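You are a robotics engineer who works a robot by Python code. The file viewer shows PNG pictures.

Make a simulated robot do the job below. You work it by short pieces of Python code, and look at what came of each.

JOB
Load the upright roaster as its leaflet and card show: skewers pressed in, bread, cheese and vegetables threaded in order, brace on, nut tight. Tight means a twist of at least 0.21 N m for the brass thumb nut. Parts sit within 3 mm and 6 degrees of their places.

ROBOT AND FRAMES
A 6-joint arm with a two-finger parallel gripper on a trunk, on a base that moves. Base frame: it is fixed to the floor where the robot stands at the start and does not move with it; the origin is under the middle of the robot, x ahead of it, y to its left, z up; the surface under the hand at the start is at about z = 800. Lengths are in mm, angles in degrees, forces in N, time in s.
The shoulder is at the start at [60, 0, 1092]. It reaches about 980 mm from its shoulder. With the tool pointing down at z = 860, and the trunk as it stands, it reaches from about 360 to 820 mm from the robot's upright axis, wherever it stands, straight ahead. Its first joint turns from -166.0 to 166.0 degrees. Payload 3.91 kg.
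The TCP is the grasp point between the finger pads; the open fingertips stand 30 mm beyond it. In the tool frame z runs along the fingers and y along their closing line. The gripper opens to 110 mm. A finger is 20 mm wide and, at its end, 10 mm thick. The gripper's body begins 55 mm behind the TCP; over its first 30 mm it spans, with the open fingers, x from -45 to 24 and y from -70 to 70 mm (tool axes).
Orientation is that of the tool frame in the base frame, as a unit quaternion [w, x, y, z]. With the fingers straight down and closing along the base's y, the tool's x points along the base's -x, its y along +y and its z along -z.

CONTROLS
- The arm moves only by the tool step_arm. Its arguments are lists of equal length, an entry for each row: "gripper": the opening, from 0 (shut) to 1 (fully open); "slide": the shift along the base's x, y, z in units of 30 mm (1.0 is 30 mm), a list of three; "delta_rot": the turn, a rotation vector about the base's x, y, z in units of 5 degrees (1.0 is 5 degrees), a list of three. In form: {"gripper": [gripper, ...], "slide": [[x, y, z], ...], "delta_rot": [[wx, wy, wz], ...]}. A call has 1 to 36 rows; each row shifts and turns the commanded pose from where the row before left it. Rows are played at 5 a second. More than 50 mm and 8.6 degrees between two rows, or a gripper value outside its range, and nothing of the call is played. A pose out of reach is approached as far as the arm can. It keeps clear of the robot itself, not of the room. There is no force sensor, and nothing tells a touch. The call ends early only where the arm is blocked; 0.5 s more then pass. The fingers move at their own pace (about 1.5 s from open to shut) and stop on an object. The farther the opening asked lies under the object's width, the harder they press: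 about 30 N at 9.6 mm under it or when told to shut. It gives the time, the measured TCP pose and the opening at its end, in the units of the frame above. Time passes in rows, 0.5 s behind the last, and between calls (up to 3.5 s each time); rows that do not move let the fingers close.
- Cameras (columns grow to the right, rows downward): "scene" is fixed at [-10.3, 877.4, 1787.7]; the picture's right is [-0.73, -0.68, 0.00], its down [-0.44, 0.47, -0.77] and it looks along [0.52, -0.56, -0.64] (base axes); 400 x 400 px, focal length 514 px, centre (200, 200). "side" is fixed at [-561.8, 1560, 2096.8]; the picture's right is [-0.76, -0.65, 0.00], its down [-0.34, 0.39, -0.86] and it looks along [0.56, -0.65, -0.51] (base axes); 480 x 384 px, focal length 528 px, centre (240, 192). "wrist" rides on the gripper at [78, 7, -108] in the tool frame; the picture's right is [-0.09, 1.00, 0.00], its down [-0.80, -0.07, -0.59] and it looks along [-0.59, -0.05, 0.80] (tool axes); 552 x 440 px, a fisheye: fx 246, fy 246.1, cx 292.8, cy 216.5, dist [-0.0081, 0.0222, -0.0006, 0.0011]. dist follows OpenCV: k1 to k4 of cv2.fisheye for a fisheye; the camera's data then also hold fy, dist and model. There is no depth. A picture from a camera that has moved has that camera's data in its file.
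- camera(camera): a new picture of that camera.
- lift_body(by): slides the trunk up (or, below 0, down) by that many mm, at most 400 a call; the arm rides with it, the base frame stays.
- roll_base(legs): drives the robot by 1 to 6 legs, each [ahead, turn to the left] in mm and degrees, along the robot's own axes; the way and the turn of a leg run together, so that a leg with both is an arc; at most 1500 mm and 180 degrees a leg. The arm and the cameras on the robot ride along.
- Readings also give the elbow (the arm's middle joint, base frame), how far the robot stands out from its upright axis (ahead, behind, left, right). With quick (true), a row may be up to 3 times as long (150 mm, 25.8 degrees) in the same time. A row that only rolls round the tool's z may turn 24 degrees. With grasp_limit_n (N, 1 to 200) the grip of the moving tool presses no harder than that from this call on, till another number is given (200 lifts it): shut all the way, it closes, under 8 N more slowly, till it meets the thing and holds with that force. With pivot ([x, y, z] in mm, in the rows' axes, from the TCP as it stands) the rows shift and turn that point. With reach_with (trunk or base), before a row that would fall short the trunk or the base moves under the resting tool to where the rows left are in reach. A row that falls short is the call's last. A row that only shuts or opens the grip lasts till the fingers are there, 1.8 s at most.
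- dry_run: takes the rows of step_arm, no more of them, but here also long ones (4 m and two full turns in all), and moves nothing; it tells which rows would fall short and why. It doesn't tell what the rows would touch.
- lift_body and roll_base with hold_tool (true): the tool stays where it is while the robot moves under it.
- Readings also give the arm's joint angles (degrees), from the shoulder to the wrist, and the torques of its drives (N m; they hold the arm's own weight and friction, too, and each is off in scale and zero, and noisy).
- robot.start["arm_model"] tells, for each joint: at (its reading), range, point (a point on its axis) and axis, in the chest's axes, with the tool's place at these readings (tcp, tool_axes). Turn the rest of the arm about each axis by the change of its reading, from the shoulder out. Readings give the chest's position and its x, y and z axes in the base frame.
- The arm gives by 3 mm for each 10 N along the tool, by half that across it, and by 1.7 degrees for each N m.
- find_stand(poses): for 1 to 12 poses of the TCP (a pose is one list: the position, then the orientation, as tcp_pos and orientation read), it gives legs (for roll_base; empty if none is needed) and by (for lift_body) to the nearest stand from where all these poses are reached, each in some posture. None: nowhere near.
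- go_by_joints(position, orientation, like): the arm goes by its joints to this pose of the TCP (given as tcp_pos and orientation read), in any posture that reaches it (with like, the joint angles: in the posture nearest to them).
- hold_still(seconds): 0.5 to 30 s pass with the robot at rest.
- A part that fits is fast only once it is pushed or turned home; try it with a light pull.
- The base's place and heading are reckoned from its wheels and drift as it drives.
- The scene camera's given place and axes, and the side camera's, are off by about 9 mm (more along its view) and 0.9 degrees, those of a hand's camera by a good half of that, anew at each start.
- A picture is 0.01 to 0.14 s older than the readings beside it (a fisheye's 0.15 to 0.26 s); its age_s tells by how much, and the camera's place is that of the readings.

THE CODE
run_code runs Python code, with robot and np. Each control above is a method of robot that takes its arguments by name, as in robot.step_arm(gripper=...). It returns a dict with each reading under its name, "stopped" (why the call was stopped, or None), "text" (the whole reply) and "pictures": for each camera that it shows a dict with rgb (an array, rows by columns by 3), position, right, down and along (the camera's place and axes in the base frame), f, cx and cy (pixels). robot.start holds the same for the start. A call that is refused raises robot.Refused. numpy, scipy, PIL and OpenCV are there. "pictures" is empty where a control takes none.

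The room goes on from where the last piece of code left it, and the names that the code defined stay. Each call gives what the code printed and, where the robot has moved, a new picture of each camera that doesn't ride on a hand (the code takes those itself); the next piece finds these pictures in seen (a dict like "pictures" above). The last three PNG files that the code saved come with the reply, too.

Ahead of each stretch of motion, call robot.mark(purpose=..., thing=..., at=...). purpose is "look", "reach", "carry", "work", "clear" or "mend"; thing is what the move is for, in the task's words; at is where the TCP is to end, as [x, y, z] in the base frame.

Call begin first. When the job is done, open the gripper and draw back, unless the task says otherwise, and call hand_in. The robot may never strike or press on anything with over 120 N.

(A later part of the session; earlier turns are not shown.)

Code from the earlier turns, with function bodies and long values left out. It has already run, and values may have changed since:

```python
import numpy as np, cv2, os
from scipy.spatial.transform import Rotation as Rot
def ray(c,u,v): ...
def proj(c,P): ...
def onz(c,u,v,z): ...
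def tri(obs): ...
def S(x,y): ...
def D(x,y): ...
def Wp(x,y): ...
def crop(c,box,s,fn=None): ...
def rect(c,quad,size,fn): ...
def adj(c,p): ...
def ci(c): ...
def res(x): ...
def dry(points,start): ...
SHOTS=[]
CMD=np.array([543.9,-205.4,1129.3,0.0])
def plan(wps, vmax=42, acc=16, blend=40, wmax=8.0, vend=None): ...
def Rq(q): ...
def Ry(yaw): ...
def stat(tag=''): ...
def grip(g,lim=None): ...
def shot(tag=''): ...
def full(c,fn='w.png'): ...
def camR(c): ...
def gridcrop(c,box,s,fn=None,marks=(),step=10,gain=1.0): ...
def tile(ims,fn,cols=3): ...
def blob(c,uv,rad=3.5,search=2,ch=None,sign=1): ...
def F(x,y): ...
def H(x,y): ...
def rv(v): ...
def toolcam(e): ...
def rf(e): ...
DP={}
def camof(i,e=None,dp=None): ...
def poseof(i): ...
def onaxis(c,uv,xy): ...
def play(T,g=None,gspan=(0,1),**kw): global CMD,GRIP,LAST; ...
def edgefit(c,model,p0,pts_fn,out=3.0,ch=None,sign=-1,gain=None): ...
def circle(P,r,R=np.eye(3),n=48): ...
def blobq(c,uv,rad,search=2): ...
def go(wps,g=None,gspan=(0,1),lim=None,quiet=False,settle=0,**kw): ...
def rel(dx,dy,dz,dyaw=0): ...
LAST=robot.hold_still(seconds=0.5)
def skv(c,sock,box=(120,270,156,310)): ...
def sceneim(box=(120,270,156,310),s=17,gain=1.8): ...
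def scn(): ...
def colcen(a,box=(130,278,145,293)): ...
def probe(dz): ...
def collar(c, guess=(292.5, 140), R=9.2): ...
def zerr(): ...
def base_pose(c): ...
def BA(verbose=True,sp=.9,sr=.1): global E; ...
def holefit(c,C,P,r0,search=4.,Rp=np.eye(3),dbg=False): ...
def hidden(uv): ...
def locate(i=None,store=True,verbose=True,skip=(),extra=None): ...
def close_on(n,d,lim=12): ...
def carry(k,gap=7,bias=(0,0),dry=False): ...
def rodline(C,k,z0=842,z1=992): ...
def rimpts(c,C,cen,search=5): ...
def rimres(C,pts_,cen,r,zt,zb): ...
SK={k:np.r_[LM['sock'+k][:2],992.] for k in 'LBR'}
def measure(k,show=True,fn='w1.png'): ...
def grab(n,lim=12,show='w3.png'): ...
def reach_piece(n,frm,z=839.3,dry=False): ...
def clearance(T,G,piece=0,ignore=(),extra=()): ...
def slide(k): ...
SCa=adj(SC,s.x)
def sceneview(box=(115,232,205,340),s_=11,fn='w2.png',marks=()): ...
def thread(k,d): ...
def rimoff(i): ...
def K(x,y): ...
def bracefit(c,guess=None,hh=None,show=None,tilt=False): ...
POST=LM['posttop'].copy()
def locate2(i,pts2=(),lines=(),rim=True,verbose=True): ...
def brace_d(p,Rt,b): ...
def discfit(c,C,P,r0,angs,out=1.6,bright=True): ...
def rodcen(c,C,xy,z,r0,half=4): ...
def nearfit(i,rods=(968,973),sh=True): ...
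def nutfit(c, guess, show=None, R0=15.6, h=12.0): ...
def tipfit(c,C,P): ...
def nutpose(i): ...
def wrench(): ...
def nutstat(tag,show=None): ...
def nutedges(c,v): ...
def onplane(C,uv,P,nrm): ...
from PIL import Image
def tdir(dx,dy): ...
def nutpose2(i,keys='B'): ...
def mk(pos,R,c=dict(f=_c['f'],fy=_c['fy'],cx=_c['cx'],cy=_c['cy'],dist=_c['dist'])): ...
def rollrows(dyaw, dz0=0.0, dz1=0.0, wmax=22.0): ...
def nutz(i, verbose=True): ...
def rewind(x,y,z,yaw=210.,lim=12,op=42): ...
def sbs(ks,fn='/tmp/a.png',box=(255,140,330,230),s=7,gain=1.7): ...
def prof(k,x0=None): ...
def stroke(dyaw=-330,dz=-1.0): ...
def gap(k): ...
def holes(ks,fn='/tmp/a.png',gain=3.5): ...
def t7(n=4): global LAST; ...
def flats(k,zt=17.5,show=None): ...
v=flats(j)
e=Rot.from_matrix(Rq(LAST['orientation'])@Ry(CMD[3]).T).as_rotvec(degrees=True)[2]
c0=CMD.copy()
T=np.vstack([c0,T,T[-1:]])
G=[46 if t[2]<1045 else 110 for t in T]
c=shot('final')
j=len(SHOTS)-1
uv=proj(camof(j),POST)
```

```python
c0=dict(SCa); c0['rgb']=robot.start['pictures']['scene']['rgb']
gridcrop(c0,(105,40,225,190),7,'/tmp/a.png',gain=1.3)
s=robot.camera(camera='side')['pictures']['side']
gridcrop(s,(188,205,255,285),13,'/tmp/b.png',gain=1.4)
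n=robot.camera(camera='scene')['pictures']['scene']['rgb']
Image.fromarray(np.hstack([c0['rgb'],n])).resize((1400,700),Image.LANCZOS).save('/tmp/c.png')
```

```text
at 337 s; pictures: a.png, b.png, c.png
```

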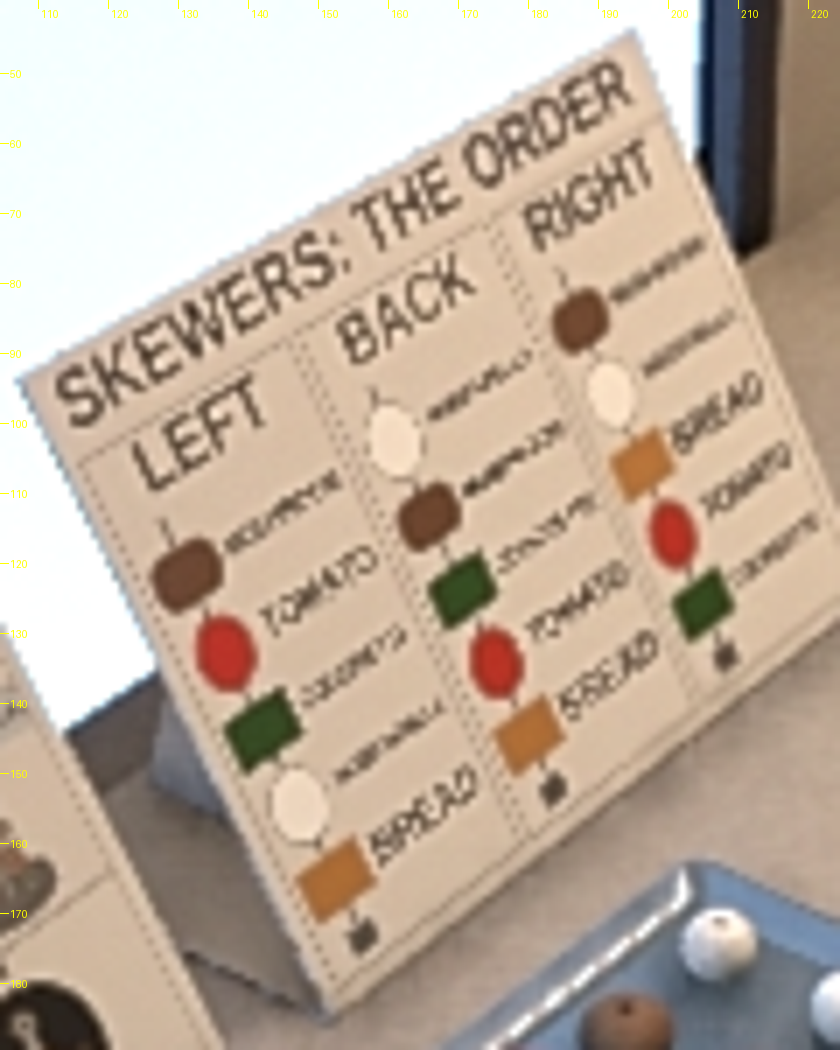

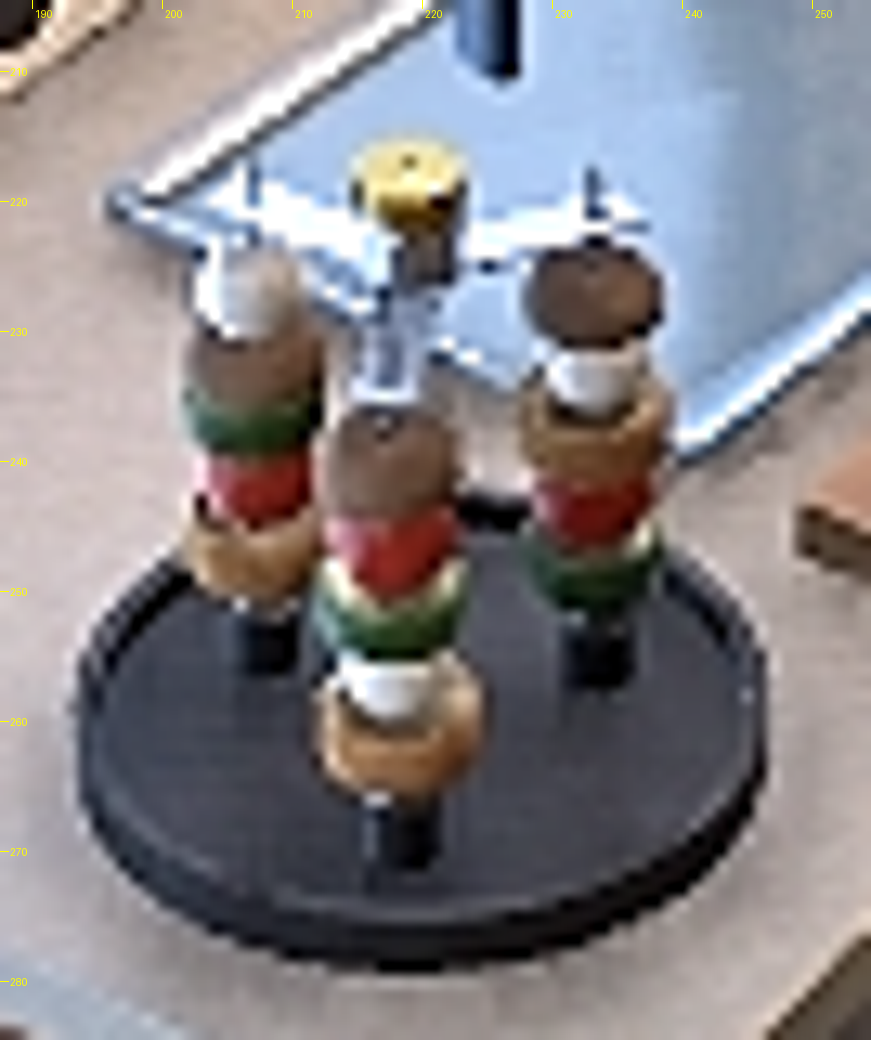

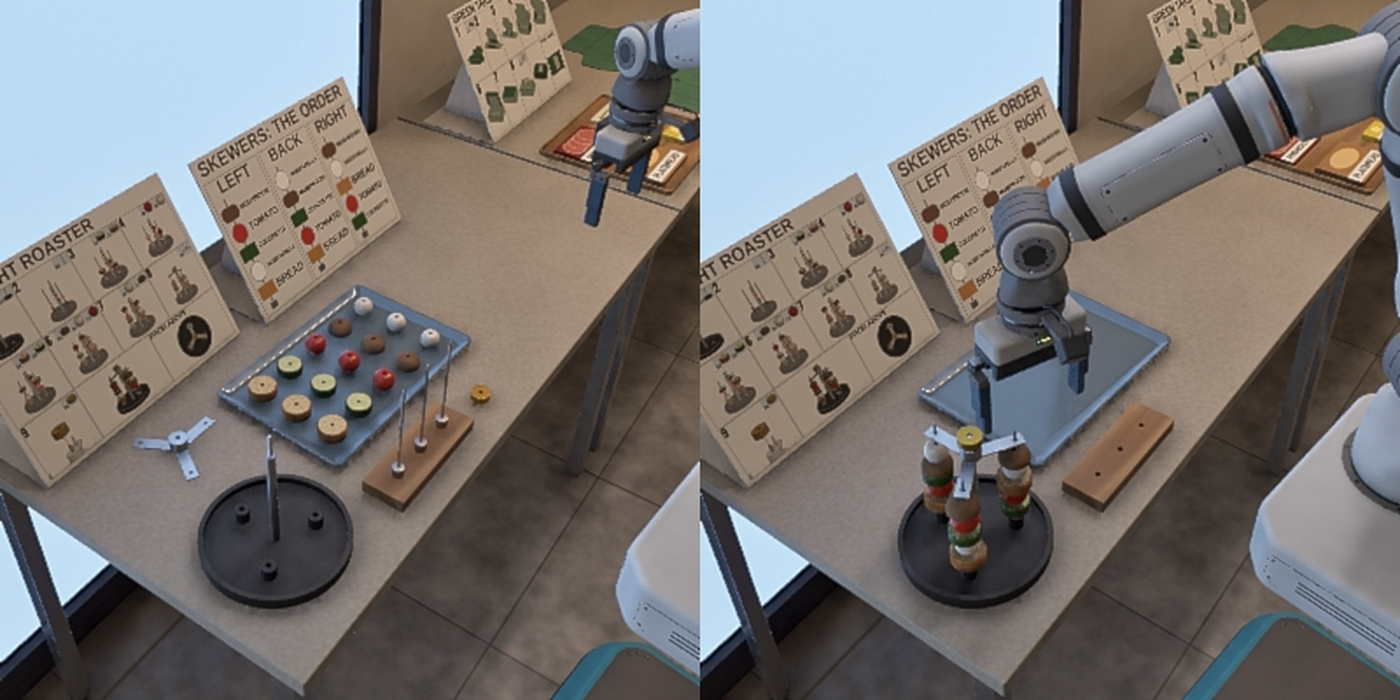

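Request:
hand_in()

```text
Handed in.
```

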